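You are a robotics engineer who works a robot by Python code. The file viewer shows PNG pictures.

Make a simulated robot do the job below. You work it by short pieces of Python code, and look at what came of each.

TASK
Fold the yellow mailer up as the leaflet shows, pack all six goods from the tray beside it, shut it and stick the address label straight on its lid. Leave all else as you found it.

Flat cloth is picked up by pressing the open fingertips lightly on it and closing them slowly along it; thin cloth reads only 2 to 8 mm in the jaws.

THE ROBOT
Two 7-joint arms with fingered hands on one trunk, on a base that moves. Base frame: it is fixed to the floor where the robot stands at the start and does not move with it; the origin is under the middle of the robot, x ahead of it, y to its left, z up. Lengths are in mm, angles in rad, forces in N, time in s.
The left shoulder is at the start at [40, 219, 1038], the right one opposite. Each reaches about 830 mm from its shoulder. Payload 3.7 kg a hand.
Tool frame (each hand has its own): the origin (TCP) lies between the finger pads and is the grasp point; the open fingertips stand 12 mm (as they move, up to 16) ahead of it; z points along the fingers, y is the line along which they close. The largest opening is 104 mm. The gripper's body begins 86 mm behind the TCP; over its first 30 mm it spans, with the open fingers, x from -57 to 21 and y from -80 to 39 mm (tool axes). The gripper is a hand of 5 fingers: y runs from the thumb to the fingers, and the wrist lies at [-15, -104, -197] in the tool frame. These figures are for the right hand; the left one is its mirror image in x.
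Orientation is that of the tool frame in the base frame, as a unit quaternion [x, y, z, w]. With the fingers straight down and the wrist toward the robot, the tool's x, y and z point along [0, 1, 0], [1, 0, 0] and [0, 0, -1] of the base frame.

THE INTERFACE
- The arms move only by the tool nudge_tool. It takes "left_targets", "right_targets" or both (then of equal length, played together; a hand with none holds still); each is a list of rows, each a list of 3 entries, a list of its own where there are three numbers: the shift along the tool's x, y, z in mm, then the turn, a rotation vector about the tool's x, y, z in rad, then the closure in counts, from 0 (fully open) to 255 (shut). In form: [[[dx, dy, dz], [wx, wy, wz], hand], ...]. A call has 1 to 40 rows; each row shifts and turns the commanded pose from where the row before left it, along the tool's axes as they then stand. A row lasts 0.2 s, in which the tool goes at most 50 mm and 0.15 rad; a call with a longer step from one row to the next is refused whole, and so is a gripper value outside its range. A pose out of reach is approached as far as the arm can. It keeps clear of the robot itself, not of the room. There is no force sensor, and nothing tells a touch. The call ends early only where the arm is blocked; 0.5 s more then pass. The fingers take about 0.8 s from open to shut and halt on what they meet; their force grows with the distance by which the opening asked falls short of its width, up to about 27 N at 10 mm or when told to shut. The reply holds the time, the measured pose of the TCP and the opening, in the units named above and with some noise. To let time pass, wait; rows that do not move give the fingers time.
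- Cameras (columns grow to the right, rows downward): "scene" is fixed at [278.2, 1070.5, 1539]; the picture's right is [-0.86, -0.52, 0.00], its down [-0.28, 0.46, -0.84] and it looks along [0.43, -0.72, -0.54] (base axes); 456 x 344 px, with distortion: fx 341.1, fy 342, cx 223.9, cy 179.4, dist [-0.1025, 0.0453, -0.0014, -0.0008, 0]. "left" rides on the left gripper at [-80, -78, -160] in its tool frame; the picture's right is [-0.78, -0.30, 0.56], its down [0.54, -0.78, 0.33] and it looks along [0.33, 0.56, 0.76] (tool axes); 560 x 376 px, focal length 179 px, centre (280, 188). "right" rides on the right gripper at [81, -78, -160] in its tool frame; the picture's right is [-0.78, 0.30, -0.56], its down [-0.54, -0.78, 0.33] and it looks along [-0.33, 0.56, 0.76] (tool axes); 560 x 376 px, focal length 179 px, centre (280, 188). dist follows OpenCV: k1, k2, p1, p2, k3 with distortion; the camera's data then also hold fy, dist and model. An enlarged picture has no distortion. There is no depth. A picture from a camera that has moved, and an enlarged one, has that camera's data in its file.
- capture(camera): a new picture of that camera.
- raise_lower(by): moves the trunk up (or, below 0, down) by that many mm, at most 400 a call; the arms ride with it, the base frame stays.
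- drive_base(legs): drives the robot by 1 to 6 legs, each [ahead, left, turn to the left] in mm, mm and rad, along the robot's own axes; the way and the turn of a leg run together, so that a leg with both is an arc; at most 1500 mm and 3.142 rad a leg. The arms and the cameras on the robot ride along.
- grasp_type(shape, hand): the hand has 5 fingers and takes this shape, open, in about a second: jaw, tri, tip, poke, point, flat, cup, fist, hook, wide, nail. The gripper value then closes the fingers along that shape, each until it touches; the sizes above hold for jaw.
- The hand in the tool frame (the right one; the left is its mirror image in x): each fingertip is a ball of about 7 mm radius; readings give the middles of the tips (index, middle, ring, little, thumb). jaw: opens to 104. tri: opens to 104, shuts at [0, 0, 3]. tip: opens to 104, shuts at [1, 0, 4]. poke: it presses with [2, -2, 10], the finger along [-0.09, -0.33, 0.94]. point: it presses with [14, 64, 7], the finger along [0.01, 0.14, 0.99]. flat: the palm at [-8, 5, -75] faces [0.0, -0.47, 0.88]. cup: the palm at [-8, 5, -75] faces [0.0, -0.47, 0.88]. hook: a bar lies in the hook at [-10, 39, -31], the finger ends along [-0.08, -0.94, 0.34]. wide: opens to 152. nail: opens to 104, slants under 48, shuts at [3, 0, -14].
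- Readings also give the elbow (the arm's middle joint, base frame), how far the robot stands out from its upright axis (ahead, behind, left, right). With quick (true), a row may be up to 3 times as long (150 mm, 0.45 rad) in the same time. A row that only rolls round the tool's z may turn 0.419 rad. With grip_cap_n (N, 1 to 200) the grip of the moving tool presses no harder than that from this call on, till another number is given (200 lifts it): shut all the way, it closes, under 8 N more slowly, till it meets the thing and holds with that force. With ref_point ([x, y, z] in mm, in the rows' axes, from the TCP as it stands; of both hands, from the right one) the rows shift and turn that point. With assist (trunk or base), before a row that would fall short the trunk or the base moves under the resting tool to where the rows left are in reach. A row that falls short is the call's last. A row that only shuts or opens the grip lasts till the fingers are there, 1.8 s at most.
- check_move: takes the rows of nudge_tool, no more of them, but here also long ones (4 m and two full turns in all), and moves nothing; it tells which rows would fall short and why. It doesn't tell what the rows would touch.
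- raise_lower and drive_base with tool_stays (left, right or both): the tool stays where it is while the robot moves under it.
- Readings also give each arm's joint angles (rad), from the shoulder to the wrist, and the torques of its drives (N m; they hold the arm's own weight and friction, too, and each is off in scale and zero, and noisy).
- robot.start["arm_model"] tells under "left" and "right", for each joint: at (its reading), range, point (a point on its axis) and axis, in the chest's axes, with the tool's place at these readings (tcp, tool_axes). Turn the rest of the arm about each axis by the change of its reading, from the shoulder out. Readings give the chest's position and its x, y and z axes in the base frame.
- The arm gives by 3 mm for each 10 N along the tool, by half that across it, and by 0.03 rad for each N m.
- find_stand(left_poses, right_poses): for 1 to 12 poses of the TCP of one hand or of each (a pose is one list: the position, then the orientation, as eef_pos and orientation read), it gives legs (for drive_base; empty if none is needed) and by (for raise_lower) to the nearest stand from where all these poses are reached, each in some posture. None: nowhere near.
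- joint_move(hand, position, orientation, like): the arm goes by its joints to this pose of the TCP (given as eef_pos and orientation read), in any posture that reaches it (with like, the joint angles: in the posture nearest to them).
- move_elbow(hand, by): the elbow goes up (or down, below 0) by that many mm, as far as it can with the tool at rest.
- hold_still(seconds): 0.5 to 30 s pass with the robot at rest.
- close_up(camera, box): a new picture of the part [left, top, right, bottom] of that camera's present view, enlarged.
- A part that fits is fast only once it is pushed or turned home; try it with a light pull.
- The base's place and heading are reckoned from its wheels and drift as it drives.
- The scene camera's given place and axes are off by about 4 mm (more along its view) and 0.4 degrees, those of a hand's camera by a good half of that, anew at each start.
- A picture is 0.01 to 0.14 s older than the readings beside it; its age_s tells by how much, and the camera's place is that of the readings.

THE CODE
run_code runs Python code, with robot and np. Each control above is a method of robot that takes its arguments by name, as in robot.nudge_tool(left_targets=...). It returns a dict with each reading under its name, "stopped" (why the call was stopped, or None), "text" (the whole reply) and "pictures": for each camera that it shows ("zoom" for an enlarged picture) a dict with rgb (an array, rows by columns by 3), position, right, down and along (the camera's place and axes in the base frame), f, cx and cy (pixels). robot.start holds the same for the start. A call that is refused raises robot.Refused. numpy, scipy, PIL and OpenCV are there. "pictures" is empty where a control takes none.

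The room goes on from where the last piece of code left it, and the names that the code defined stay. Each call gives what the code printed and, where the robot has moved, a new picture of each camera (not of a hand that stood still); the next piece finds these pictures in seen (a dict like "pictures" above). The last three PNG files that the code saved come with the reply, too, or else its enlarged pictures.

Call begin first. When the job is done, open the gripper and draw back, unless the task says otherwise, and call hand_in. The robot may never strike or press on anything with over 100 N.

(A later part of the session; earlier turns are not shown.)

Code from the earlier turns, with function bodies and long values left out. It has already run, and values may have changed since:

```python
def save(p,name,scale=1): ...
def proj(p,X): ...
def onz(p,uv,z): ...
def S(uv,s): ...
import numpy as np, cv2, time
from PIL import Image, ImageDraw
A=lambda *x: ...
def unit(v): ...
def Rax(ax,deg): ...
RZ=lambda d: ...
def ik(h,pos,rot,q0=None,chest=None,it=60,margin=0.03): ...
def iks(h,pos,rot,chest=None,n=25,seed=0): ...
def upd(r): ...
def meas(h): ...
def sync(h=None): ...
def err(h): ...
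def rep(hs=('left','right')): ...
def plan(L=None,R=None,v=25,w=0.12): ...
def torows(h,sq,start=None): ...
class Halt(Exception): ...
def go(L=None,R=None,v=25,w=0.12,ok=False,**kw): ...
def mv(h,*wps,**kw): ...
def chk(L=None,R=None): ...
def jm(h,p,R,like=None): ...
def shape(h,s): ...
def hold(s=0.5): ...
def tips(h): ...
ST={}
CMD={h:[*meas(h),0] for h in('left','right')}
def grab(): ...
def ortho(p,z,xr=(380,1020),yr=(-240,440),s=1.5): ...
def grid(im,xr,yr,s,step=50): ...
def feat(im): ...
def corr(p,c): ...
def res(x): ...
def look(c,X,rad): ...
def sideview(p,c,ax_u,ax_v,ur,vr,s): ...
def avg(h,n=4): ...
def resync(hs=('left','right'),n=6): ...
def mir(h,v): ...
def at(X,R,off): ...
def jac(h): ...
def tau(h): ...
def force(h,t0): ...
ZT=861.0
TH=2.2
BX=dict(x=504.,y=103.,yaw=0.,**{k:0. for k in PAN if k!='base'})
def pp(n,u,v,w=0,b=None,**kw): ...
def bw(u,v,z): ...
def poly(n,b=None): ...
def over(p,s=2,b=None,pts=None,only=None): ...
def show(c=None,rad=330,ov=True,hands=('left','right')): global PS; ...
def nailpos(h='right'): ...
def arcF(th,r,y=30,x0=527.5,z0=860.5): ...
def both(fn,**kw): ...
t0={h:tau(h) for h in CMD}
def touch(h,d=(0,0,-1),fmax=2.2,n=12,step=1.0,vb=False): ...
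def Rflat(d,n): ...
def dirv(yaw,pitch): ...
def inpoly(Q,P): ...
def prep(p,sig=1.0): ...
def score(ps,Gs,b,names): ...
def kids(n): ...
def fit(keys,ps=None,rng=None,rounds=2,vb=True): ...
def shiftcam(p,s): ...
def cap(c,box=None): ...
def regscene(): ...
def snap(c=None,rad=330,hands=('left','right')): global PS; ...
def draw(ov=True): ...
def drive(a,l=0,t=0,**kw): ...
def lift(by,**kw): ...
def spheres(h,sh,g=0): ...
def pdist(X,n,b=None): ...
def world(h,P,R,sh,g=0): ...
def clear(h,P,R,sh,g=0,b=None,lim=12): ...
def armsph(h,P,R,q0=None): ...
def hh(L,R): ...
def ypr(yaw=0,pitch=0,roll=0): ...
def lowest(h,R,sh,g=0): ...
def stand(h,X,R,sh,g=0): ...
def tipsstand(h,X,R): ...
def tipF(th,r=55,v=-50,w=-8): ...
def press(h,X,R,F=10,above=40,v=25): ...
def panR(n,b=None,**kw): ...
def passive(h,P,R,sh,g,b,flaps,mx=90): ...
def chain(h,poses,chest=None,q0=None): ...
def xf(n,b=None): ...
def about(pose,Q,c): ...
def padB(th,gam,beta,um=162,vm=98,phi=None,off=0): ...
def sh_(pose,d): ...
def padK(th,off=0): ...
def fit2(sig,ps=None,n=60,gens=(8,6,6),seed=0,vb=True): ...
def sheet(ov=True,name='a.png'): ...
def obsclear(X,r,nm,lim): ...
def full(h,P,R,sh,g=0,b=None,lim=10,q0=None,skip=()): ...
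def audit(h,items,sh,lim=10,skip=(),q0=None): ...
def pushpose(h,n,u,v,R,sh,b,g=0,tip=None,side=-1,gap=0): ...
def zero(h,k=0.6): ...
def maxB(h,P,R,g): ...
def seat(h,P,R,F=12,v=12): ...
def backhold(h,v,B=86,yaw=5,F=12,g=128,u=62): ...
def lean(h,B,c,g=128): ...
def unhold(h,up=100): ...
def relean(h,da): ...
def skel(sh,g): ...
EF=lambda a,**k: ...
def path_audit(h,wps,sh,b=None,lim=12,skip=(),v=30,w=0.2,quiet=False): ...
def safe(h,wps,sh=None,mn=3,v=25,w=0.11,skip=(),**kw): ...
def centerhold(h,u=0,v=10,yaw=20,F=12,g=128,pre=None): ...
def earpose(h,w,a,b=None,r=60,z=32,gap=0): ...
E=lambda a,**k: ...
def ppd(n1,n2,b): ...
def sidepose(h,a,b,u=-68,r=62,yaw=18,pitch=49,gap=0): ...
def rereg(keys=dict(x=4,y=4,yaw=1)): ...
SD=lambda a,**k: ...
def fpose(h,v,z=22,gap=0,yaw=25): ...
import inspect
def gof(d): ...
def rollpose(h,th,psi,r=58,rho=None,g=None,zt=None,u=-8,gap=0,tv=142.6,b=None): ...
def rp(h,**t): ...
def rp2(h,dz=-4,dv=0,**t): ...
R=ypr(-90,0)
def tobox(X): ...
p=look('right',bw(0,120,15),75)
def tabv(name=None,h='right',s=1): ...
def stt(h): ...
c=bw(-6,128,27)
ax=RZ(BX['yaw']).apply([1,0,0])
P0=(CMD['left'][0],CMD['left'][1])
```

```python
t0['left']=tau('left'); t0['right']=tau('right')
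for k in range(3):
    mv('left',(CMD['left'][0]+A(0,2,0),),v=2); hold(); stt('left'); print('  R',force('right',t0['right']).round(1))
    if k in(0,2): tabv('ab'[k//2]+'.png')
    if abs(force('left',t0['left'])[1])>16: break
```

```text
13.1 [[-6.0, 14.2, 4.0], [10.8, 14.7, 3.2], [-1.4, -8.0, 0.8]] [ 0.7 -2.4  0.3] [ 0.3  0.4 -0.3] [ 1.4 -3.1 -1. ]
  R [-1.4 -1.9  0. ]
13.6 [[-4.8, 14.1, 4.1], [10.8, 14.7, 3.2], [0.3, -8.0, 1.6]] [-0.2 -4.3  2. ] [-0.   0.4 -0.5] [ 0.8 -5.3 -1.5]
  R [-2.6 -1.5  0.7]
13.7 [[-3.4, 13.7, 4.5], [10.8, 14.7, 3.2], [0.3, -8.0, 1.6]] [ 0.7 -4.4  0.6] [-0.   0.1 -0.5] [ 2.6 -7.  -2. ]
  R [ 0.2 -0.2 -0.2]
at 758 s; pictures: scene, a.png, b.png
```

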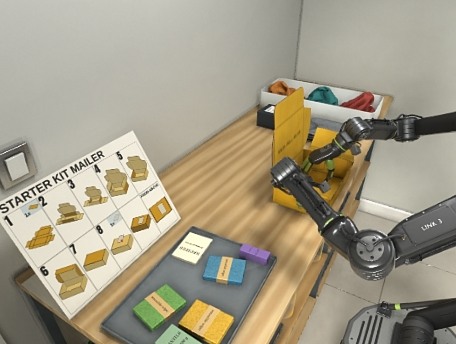

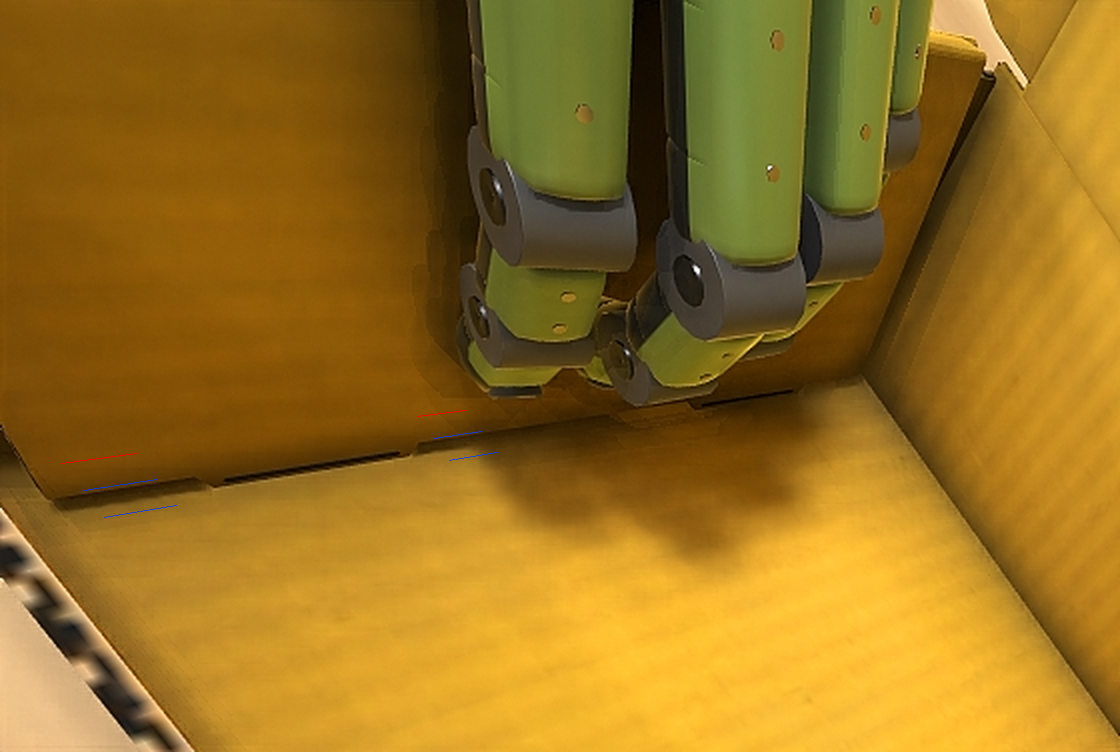

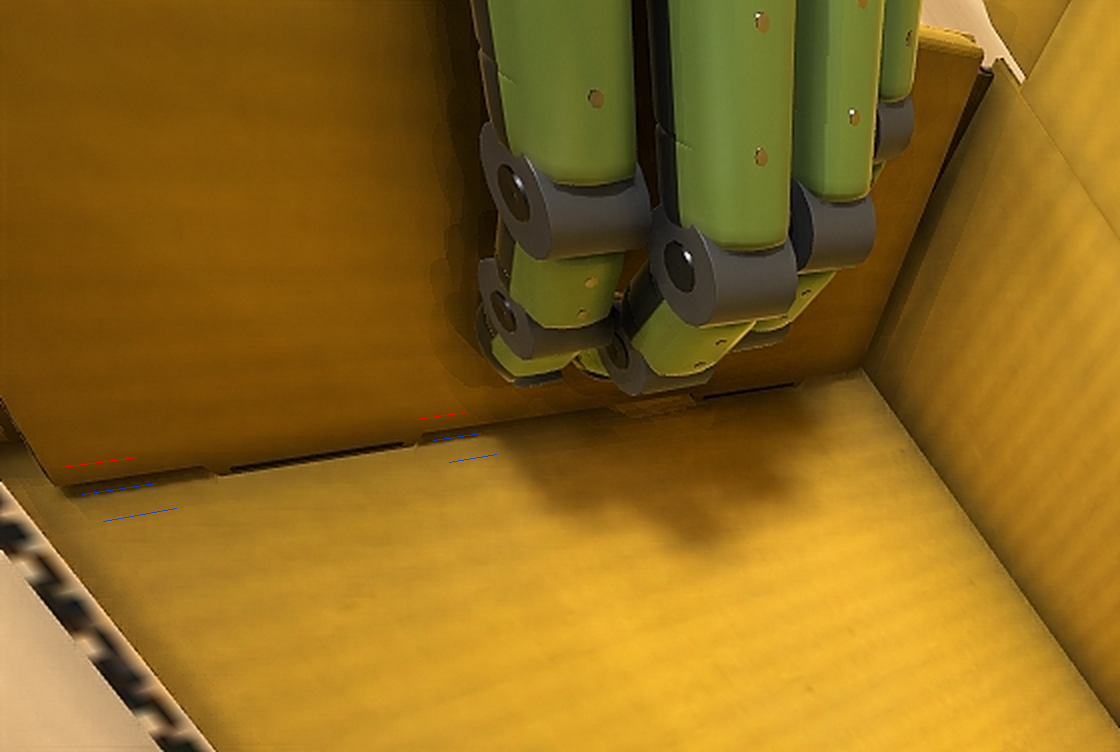

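```python
mv('left',(CMD['left'][0]+A(0,-4,0),),v=2); hold(); stt('left')
p=look('right',bw(84,128,72),25); save(p,'a.png',2)
p=look('left',bw(-84,130,70),20); save(p,'b.png',2)
p=look('scene',bw(0,130,50),90); save(p,'c.png',2.5)
```

```text
11.7 [[-3.4, 13.7, 4.5], [11.3, 13.6, 4.1], [0.6, -8.1, 2.1]] [ 0.1 -1.6  2.5] [-0.   0.1 -0.3] [ 1.  -1.2 -0.1]
at 760 s; pictures: scene, a.png, b.png, c.png
```

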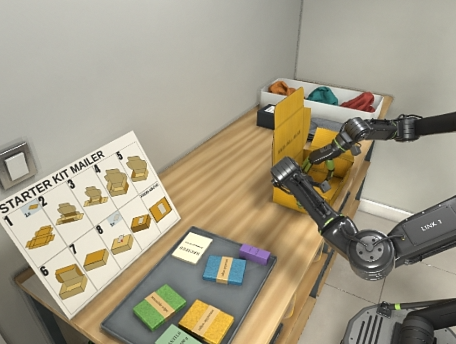

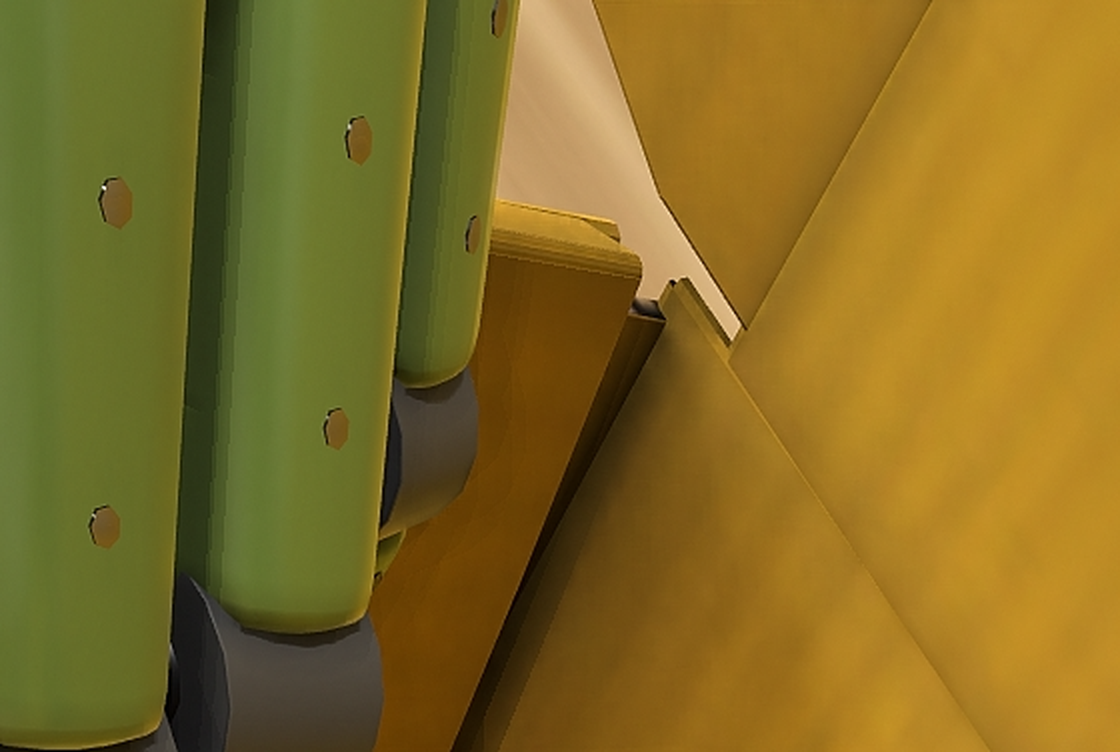

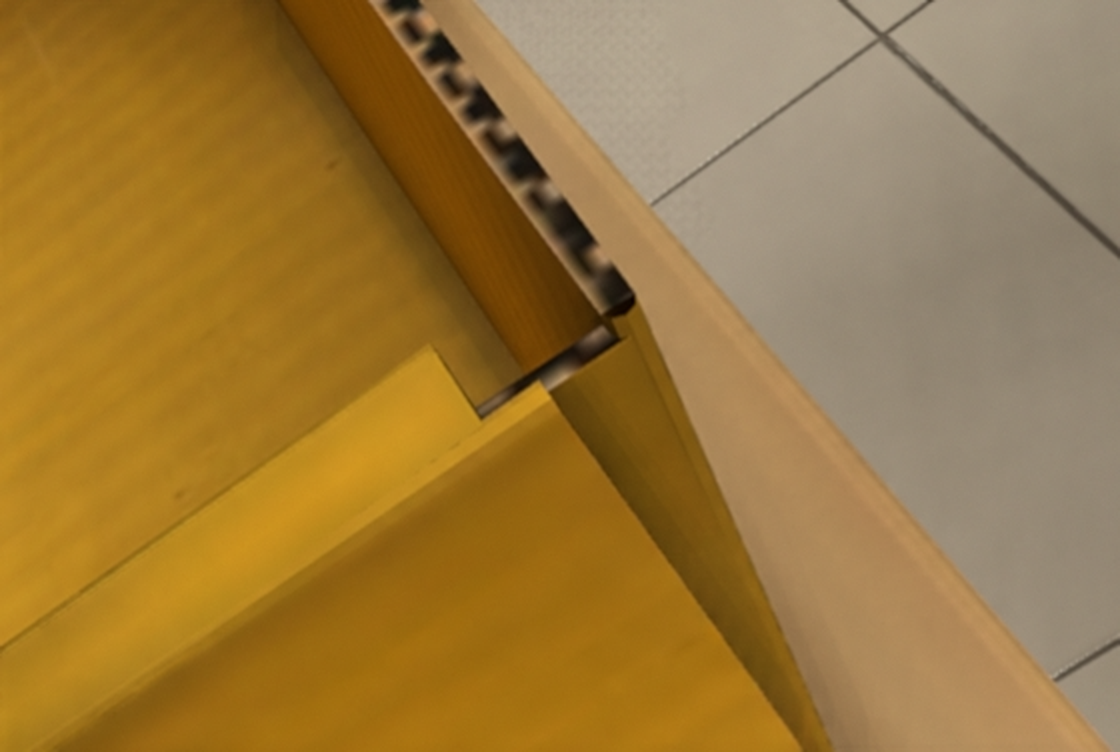

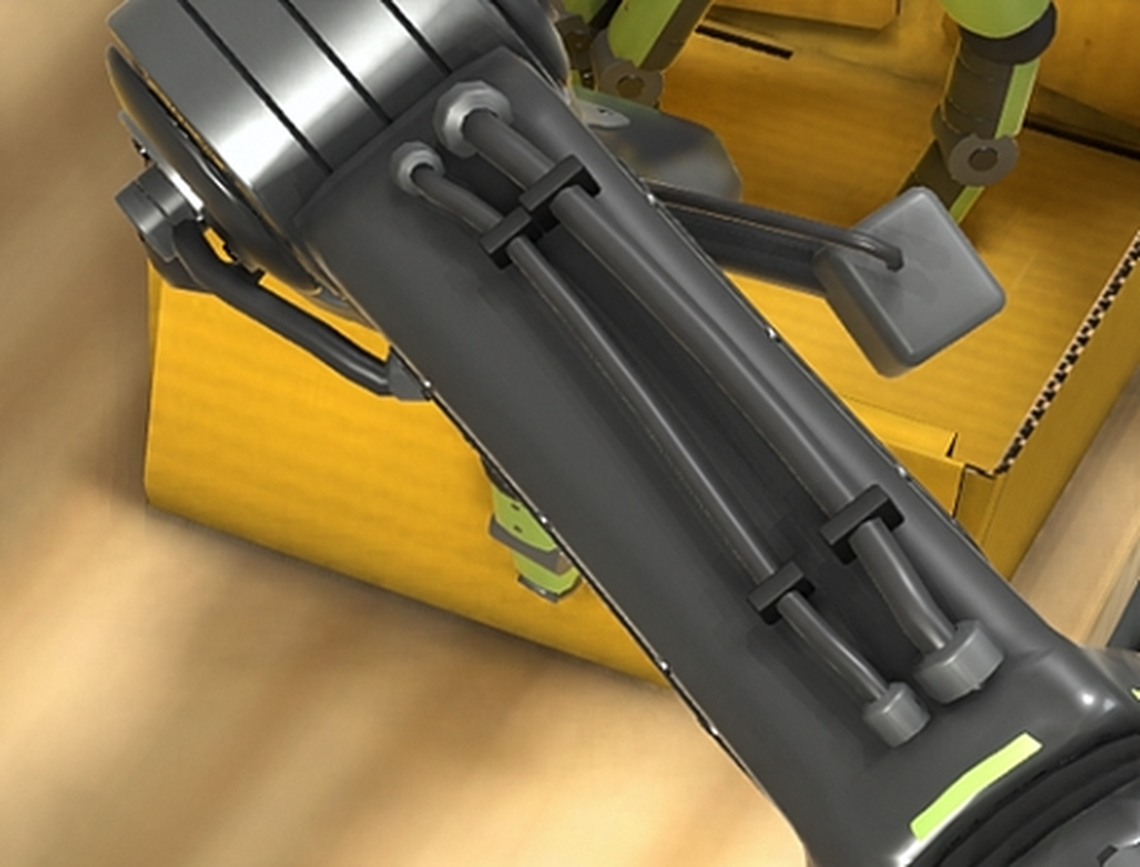

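```python
R=ypr(-90,0)
mv('left',(bw(-6,127,29),ypr(-90,4),196),v=20); hold(); stt('left'); tabv('a.png')
zero('left',0.5)
t0['left']=tau('left')
mv('left',(bw(-6,126.5,17.5),ypr(-90,2),196),v=4); hold(); stt('left'); print((tips('left')-A(BX['x'],BX['y'],ZT)).round(1))
mv('left',(None,None,255)); hold(1); stt('left'); tabv('b.png')
```

```text
22.2 [[-6.3, 19.0, 3.8], [11.3, 18.9, 4.7], [0.2, -19.8, 2.9]] [ 0.6 -1.1  1.2] [-0.1 -0.4 -0. ] [3.3 0.4 0.6]
23.2 [[-6.9, 18.7, 4.4], [11.3, 18.9, 4.7], [0.2, -19.8, 2.9]] [ 0.5 -1.3  1.2] [-0.1  0.2 -0.2] [-1.8  0.2  1.1]
[[-10.8 106.5  15. ]
 [  7.4 106.   14.6]
 [ 23.7 105.6  18.4]
 [ 38.8 103.5  31.5]
 [ -3.  144.9  15.1]]
7.9 [[-5.1, 8.2, 2.8], [11.0, 10.3, 3.0], [-0.3, -8.1, 1.5]] [ 0.6  2.4 -0.9] [ 0.3  0.3 -0.2] [-2.8  7.4 -0.7]
at 766 s; pictures: scene, left, a.png, b.png
```

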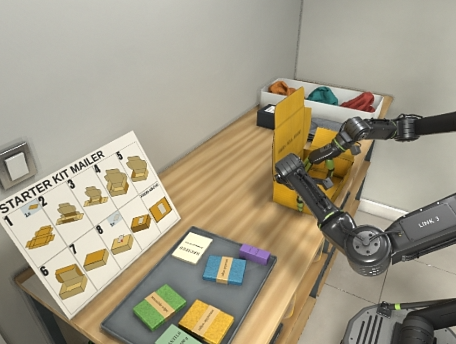

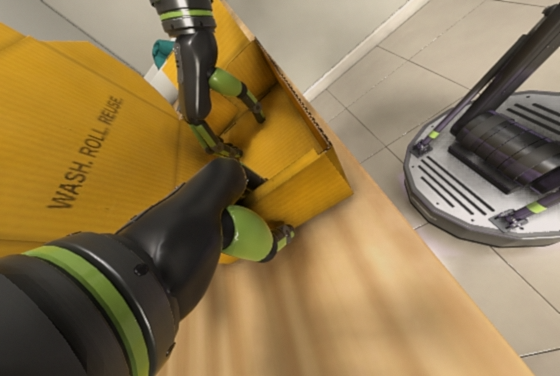

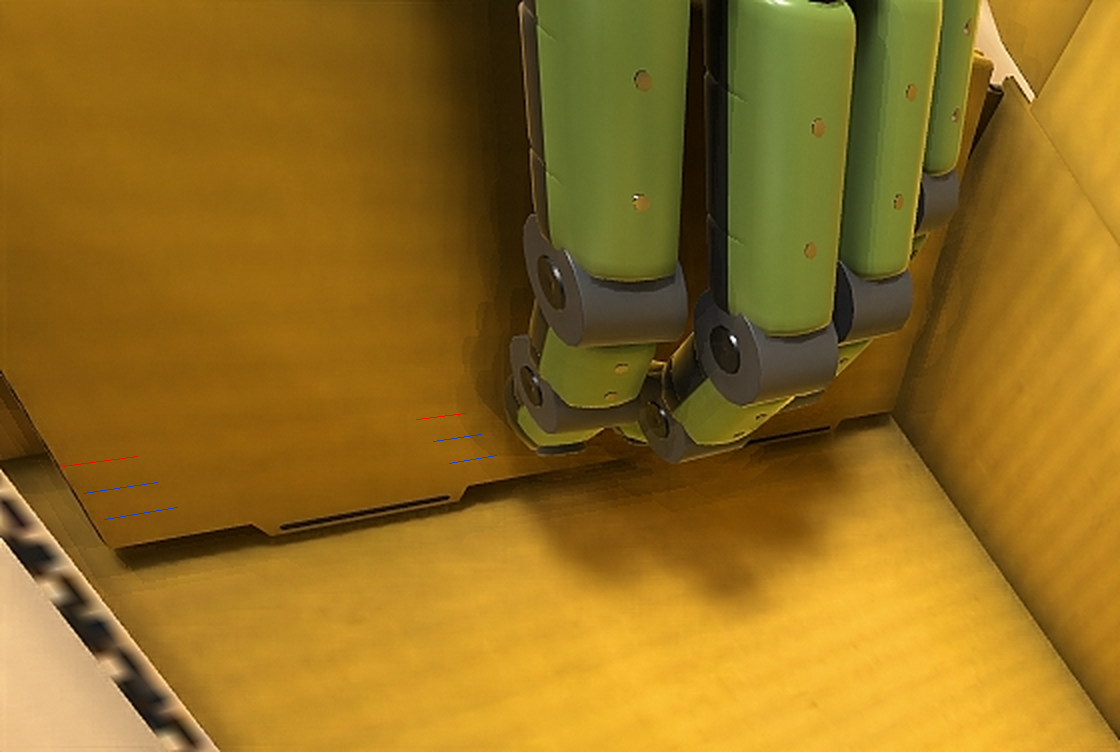

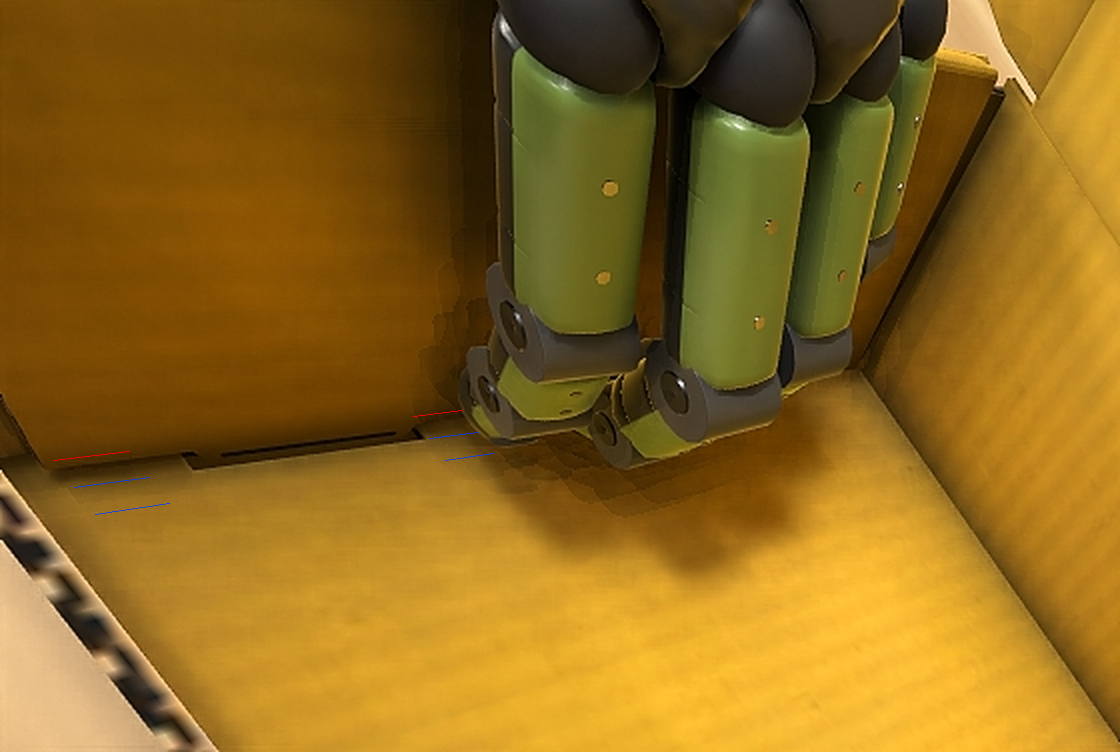

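```python
p=look('right',bw(-45,126,3),28); save(p,'a.png',2)
mv('left',(CMD['left'][0]+A(0,2.5,0),),v=2); mv('left',(CMD['left'][0]+A(0,0,-6),),v=2); hold(); stt('left')
p=look('right',bw(-45,126,3),28); save(p,'b.png',2)
tabv('c.png')
```

```text
7.4 [[-5.1, 8.2, 2.8], [11.0, 10.3, 3.0], [-0.3, -8.1, 1.5]] [ 0.8 -0.1  4.7] [-0.1 -0.  -0.4] [-4.5  5.4  7.3]
at 768 s; pictures: scene, a.png, b.png, c.png
```

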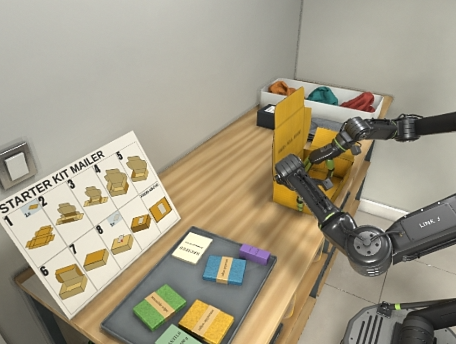

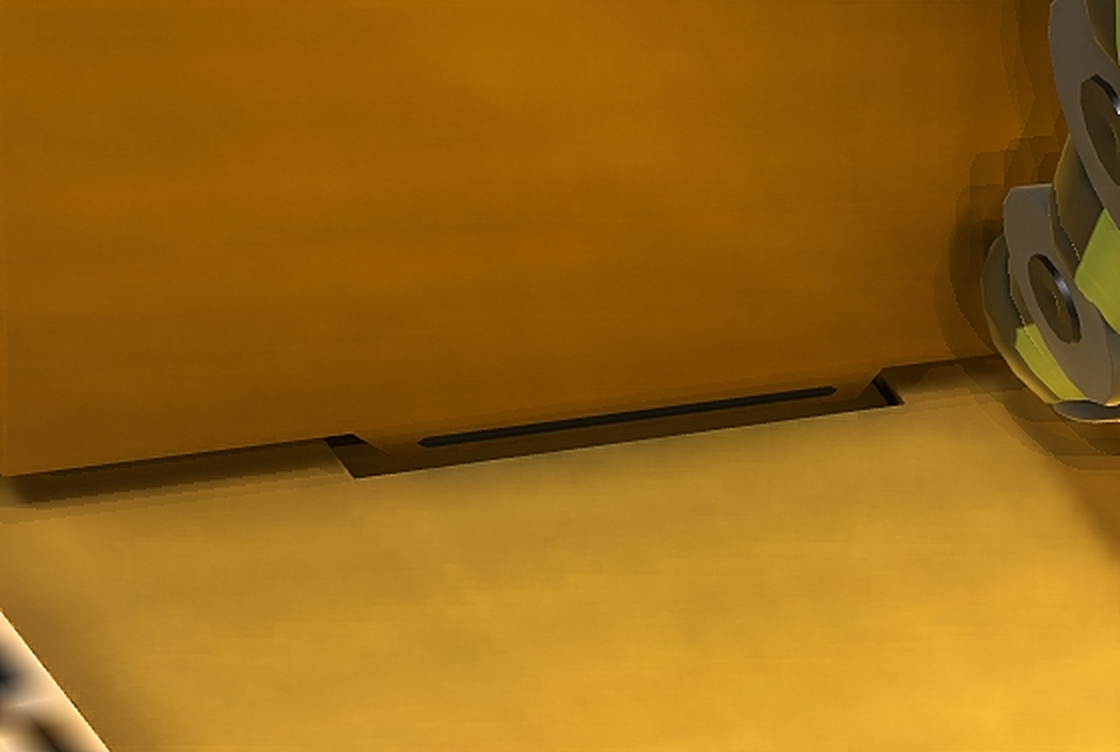

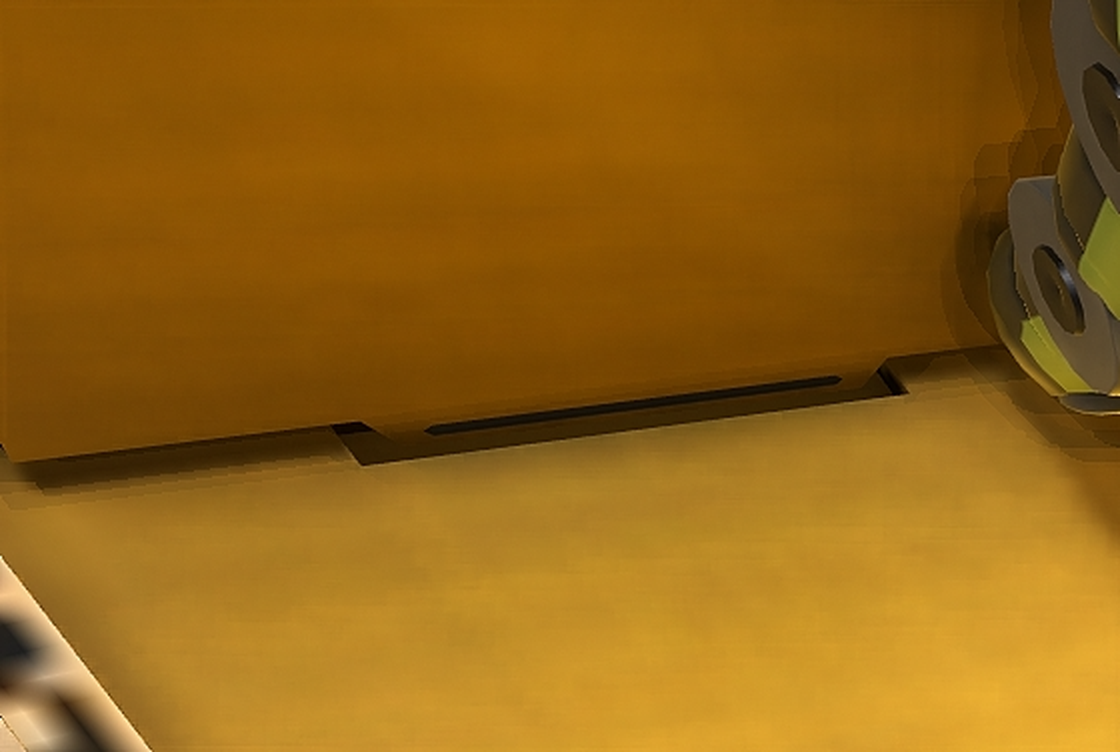

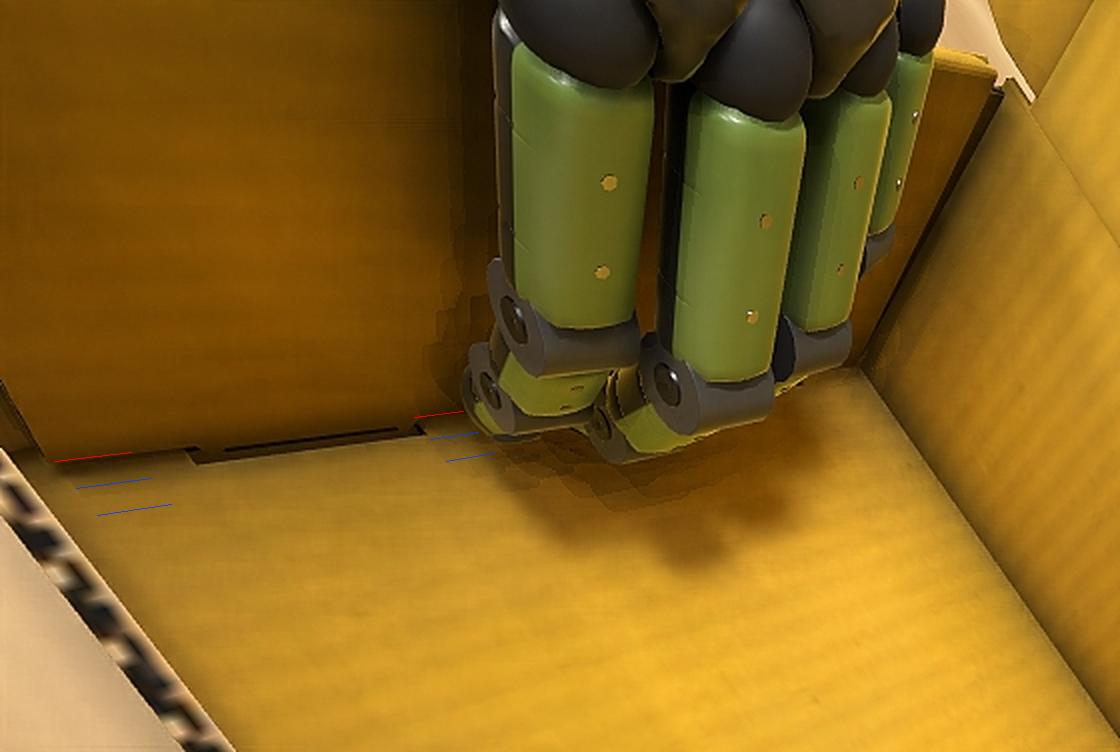

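```python
mv('left',(None,None,236)); hold(); stt('left'); p=look('right',bw(-45,126,3),28); save(p,'a.png',2)
mv('left',(CMD['left'][0]+A(0,0,3),None,222)); hold(); stt('left')
mv('left',(CMD['left'][0]+A(0,0,3),None,190)); hold(); stt('left'); p=look('right',bw(-45,126,3),28); save(p,'b.png',2)
tabv('c.png')
```

```text
11.2 [[-5.5, 9.6, 2.8], [11.0, 10.3, 3.0], [0.6, -12.1, 2.0]] [ 0.2 -1.4  0.6] [-0.1  0.1 -0.1] [-0.5  2.   2.2]
14.7 [[-4.2, 11.3, 3.2], [11.0, 11.4, 3.3], [0.0, -12.7, 2.0]] [-0.1 -0.1  1.5] [-0.1  0.1 -0.1] [-1.6  0.9 -0.4]
26.7 [[-6.9, 21.0, 4.2], [10.4, 21.4, 4.3], [0.7, -21.1, 2.9]] [-0.3 -1.   1.1] [-0.1  0.1 -0.1] [-2.2  1.5  1.5]
at 773 s; pictures: scene, left, a.png, b.png, c.png
```

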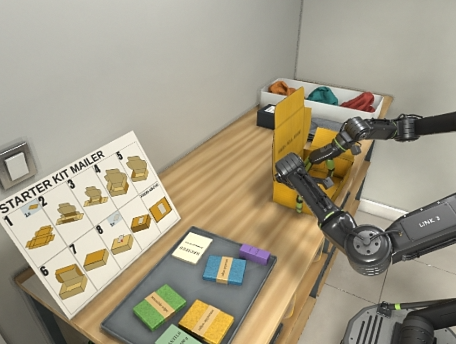

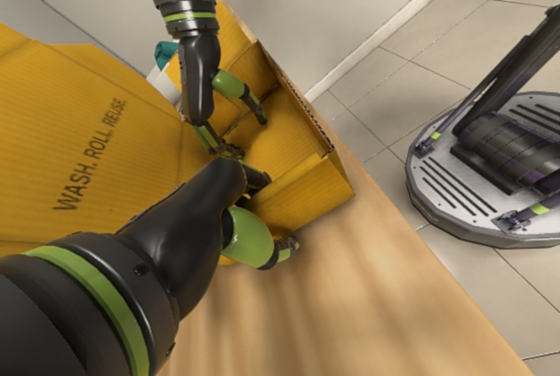

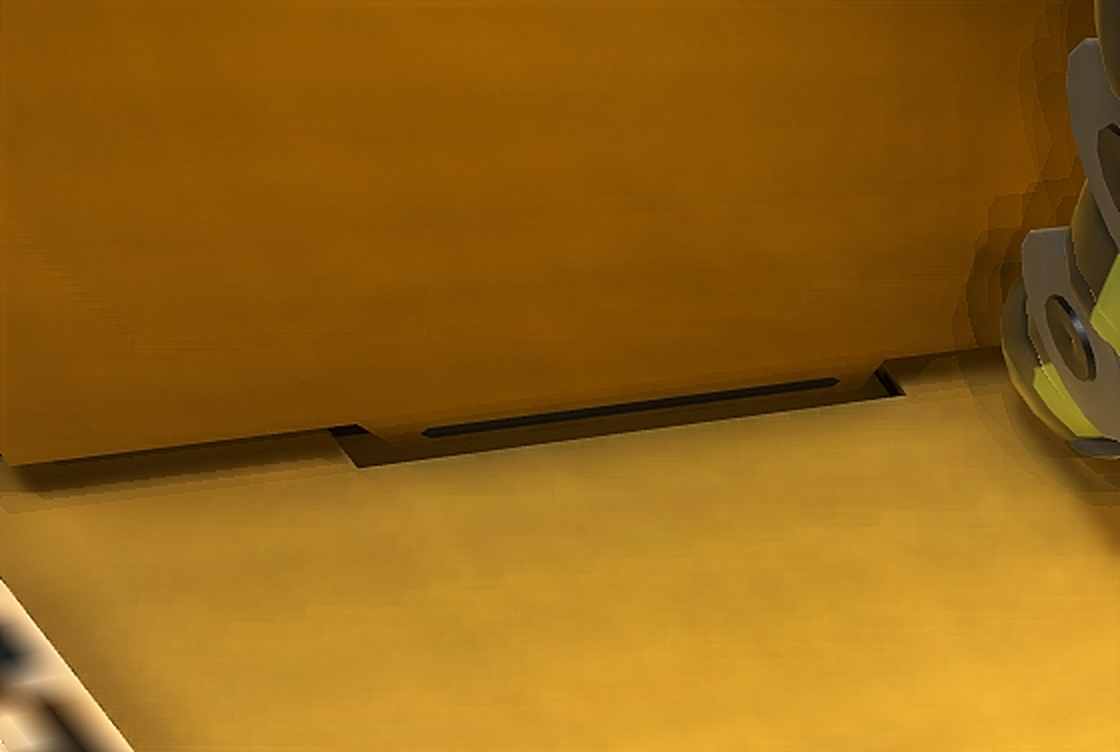

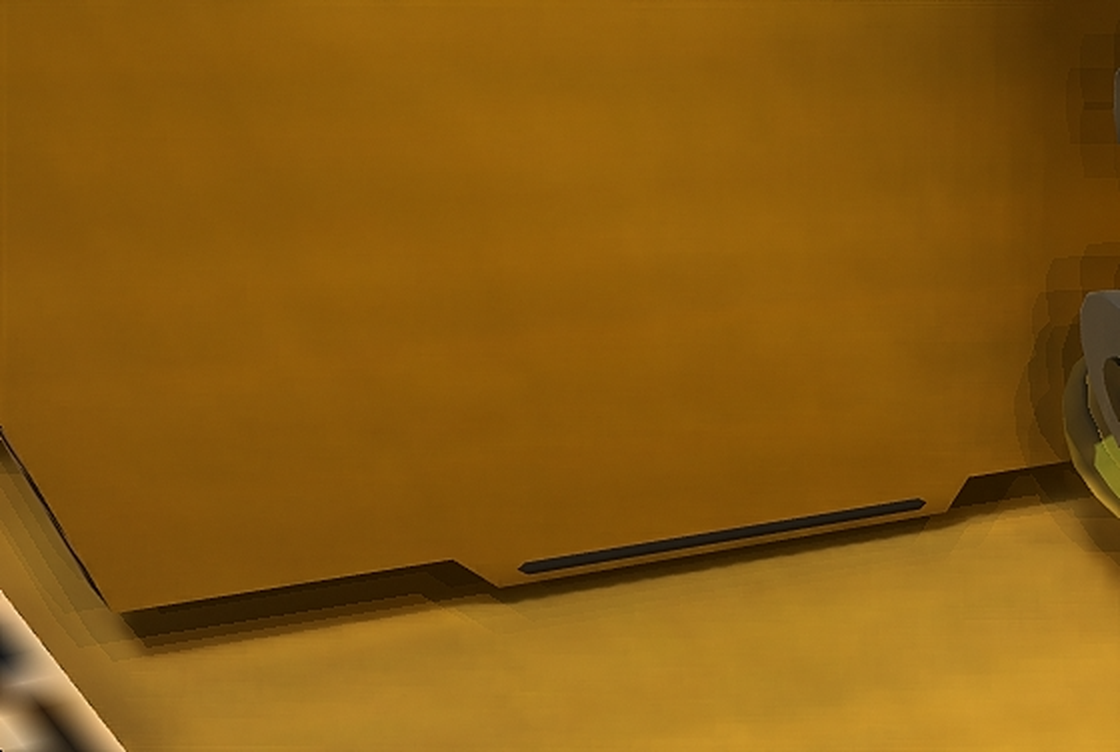

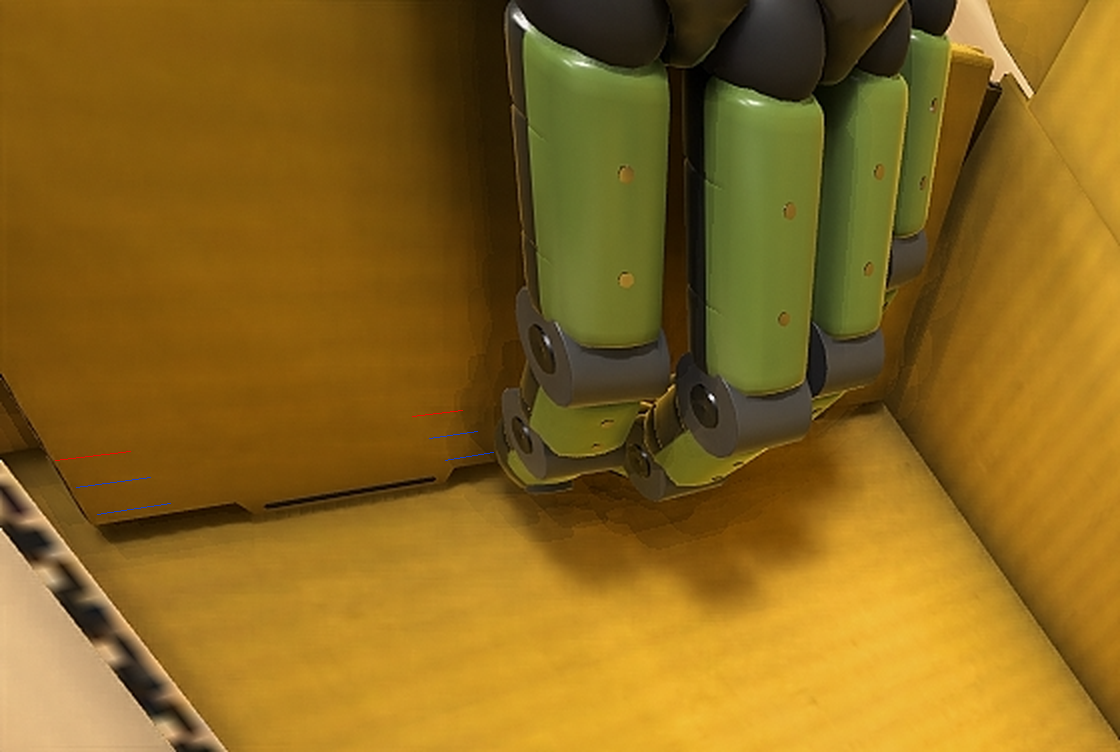

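```python
mv('left',(bw(-6,128.5,20),ypr(-90,3),190),v=3); hold(); t0['left']=tau('left')
mv('left',(None,None,255)); hold(1); stt('left'); p=look('right',bw(-45,126,3),28); save(p,'a.png',2)
mv('left',(bw(-6,129.5,14),ypr(-90,-1)),v=2); hold(); stt('left'); p=look('right',bw(-45,126,3),28); save(p,'b.png',2)
mv('left',(bw(-6,129.5,8),ypr(-90,-3)),v=2); hold(); stt('left'); p=look('right',bw(-45,126,3),28); save(p,'c.png',2)
print((tips('left')-A(BX['x'],BX['y'],ZT)).round(1))
```

```text
12.6 [[-5.7, 12.6, 3.1], [10.8, 13.4, 1.6], [-1.1, -6.3, 1.1]] [0.6 4.  0.7] [ 0.3  0.2 -0.1] [ 2.2  6.  -2.3]
12.5 [[-5.7, 12.6, 3.1], [9.9, 12.6, 1.9], [-1.1, -6.3, 1.1]] [0.4 2.3 4.7] [ 0.  -0.1  0.1] [-1.1  5.8  7.6]
12.8 [[-5.7, 12.4, 2.3], [9.9, 12.6, 1.9], [-1.1, -6.3, 1.1]] [ 2.2  1.6 10.2] [-0.3 -0.3 -0.1] [-3.4  7.2 17.9]
[[ -7.8 119.   15.3]
 [  7.8 118.5  15.8]
 [ 24.8 118.3  17.9]
 [ 40.5 115.7  29.3]
 [ -2.9 137.5  17.4]]
at 780 s; pictures: scene, left, a.png, b.png, c.png
```

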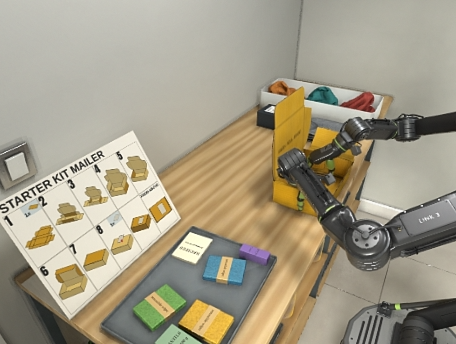

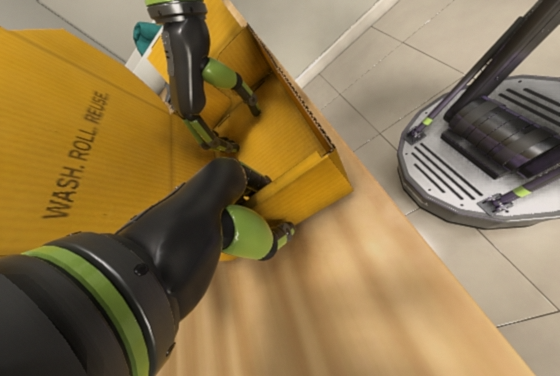

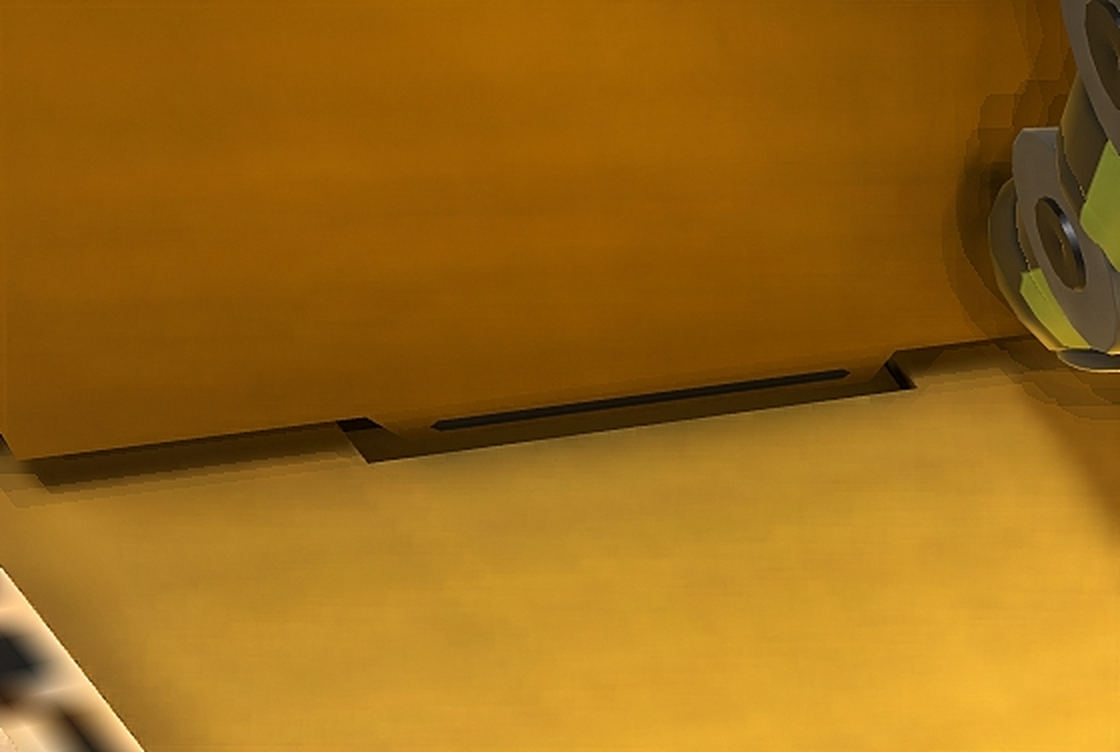

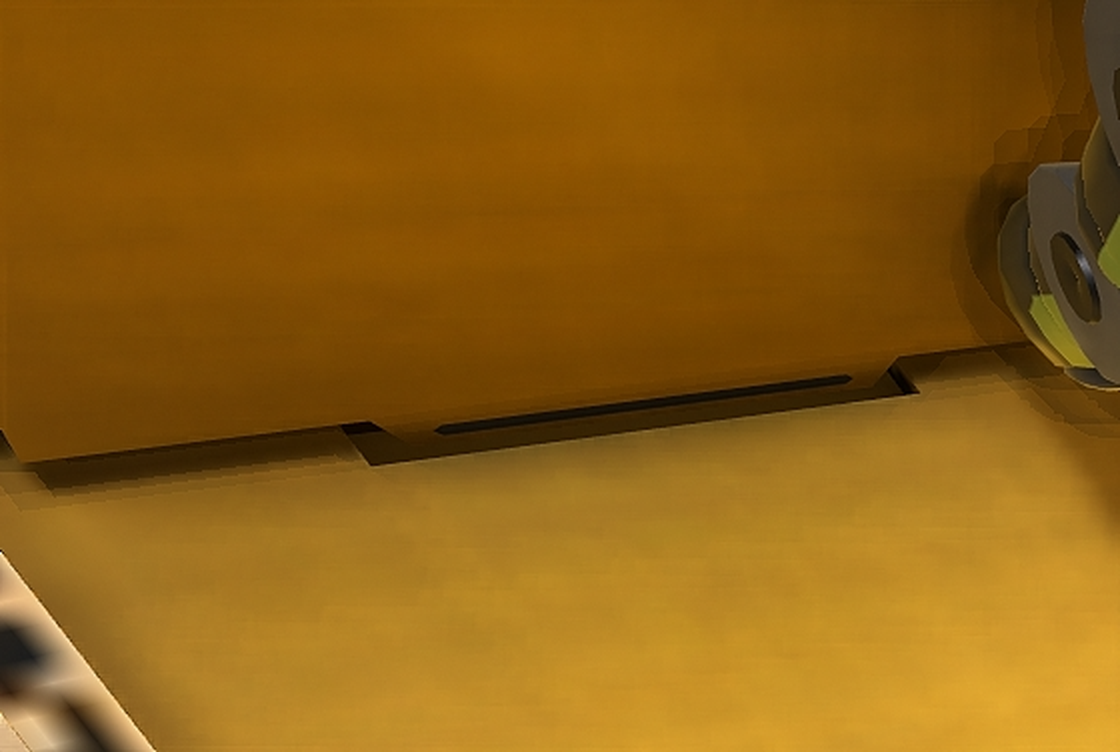

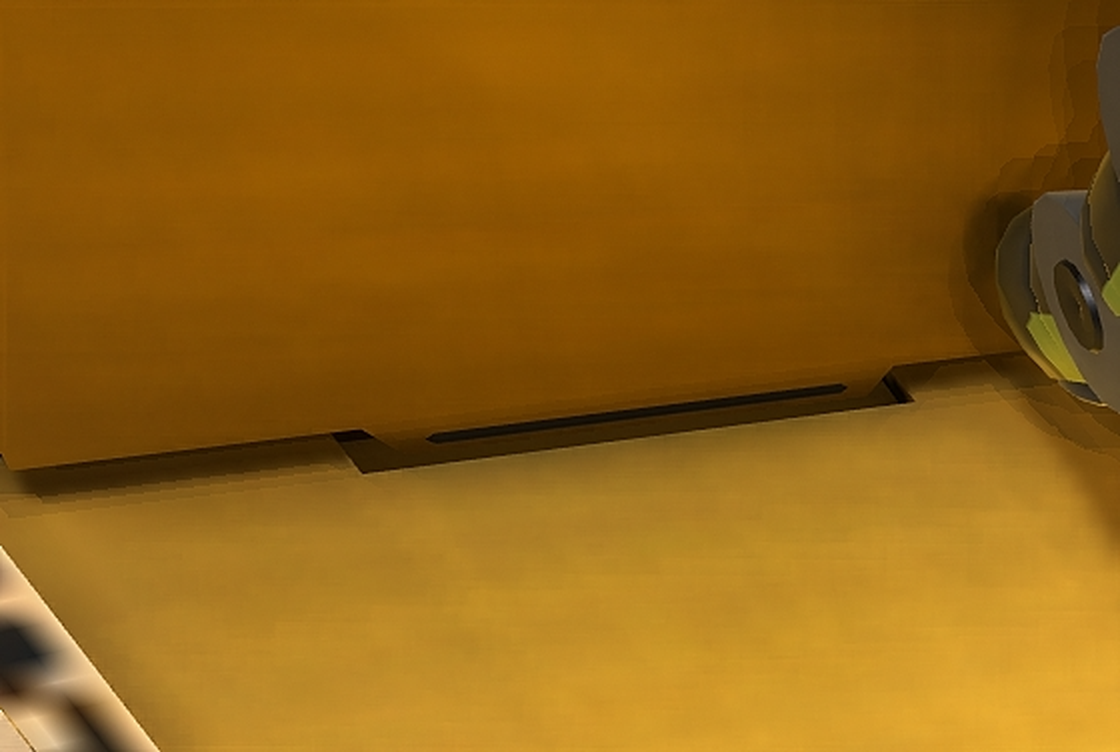

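```python
p=look('right',bw(-45,126,3),10); pz=p
I=p['rgb'].astype(float); I=np.clip((I/255)**0.6*255*1.1,0,255).astype(np.uint8)
Image.fromarray(I).resize((1680,1128),Image.LANCZOS).save('a.png')
print(tobox(p['position']).round(1),p['f'])
```

```text
[-101.   -11.4  172.2] 1080.0
at 780 s; pictures: a.png
```

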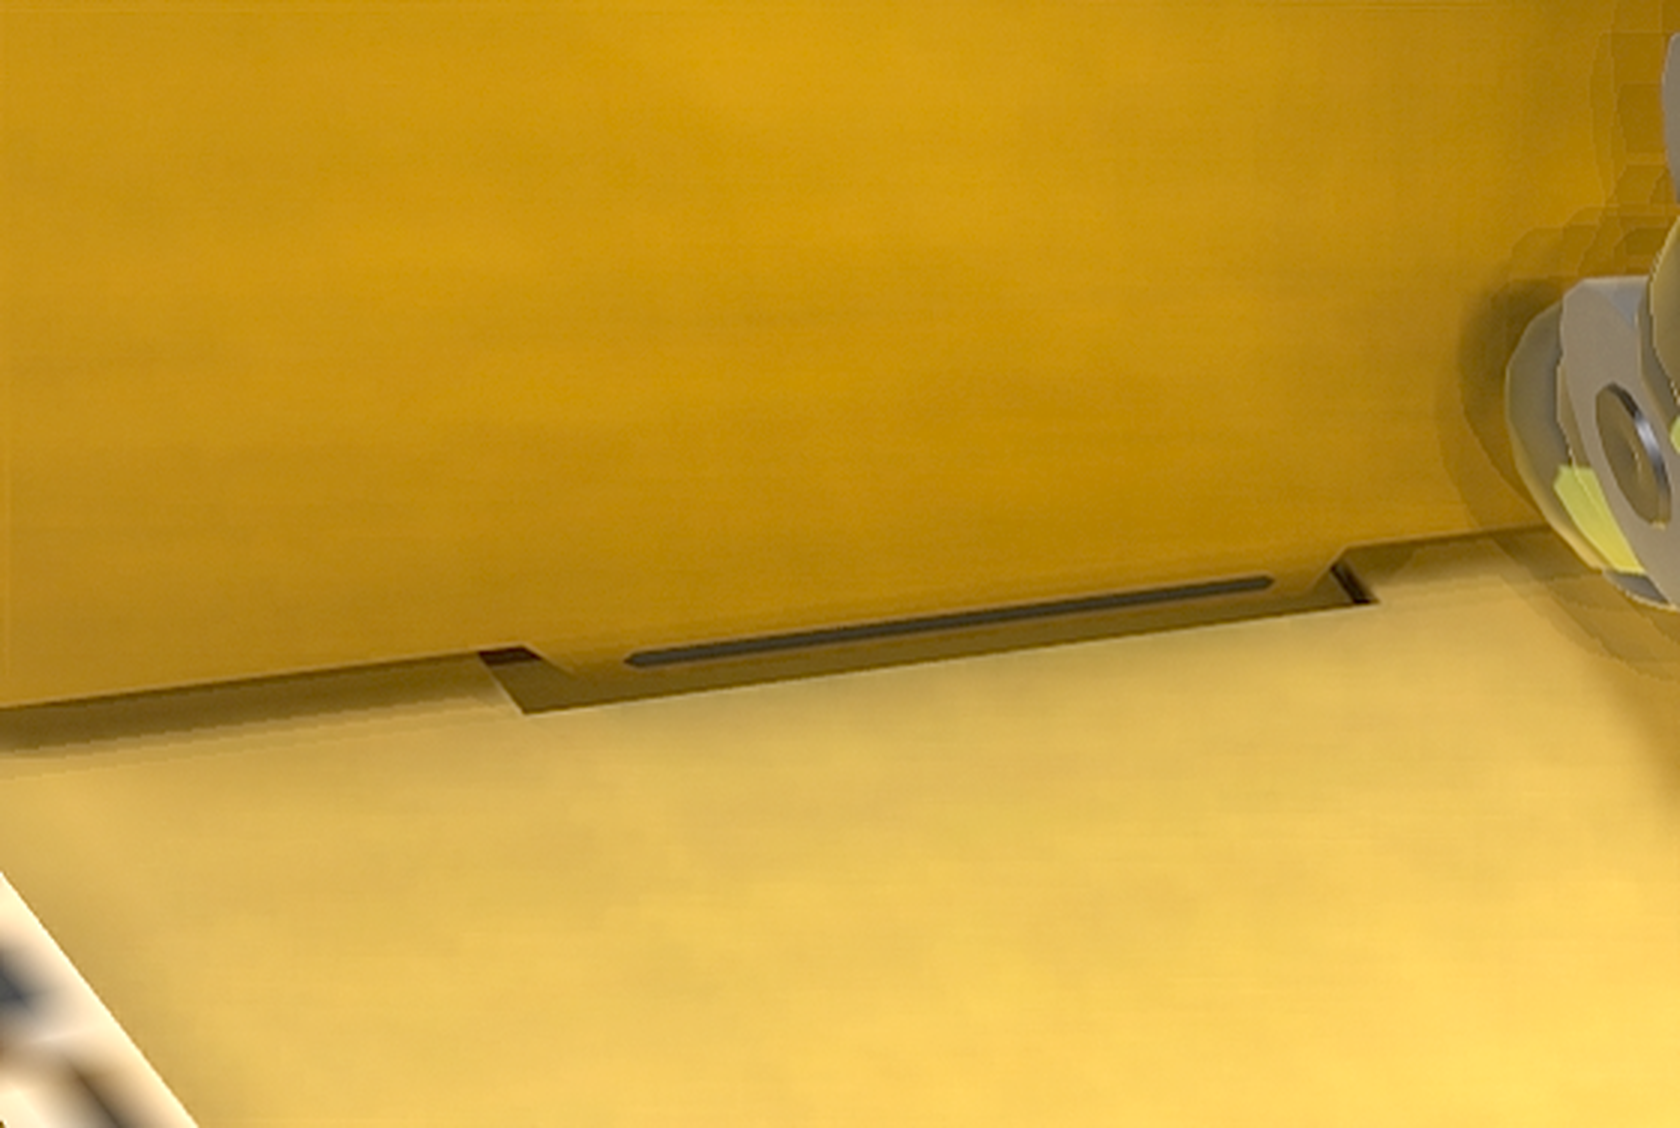

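```python
p=pz
a=onz(p,S((524,714),3),ZT+TH); b_=onz(p,S((1379,602),3),ZT+TH)
eu=unit(b_-a); ev=np.cross([0,0,1],eu); c0=(a+b_)/2
print('slot near edge',tobox(a).round(1),tobox(b_).round(1),np.linalg.norm(b_-a))
loc=lambda X:A((X-c0)@eu,(X-c0)@ev,X[2]-ZT)
print('far wall foot',loc(onz(p,S((490,668),3),ZT+0)).round(2),loc(onz(p,S((490,668),3),ZT+TH)).round(2), 'right wall foot',loc(onz(p,S((1358,605),3),ZT)).round(2))
for nm,(q1,q2) in dict(bead=((622,661),(1276,581)),root=((524,645),(1345,547)),tip=((580,677),(1312,591))).items():
    best=None
    for z in np.arange(-2,9,.05):
        X1=loc(onz(p,S(q1,3),ZT+z)); X2=loc(onz(p,S(q2,3),ZT+z)); e=abs(X1[0]+X2[0])
        if best is None or e<best[0]: best=(e,X1,X2)
    print(nm,best[1].round(2),best[2].round(2))
```

```text
slot near edge [-59.8 121.6   2.2] [-23.9 121.4   2.2] 35.856689132281296
far wall foot [-17.37   4.21   0.  ] [-17.89   2.46   2.2 ] right wall foot [17.88  1.71  0.  ]
bead [-13.6    1.04   3.4 ] [13.6   0.97  3.4 ]
root [-16.91   1.05   5.1 ] [16.92  1.03  5.1 ]
tip [-15.2    1.23   2.5 ] [15.22  0.87  2.5 ]
at 780 s; pictures: none, as the robot has not moved
```

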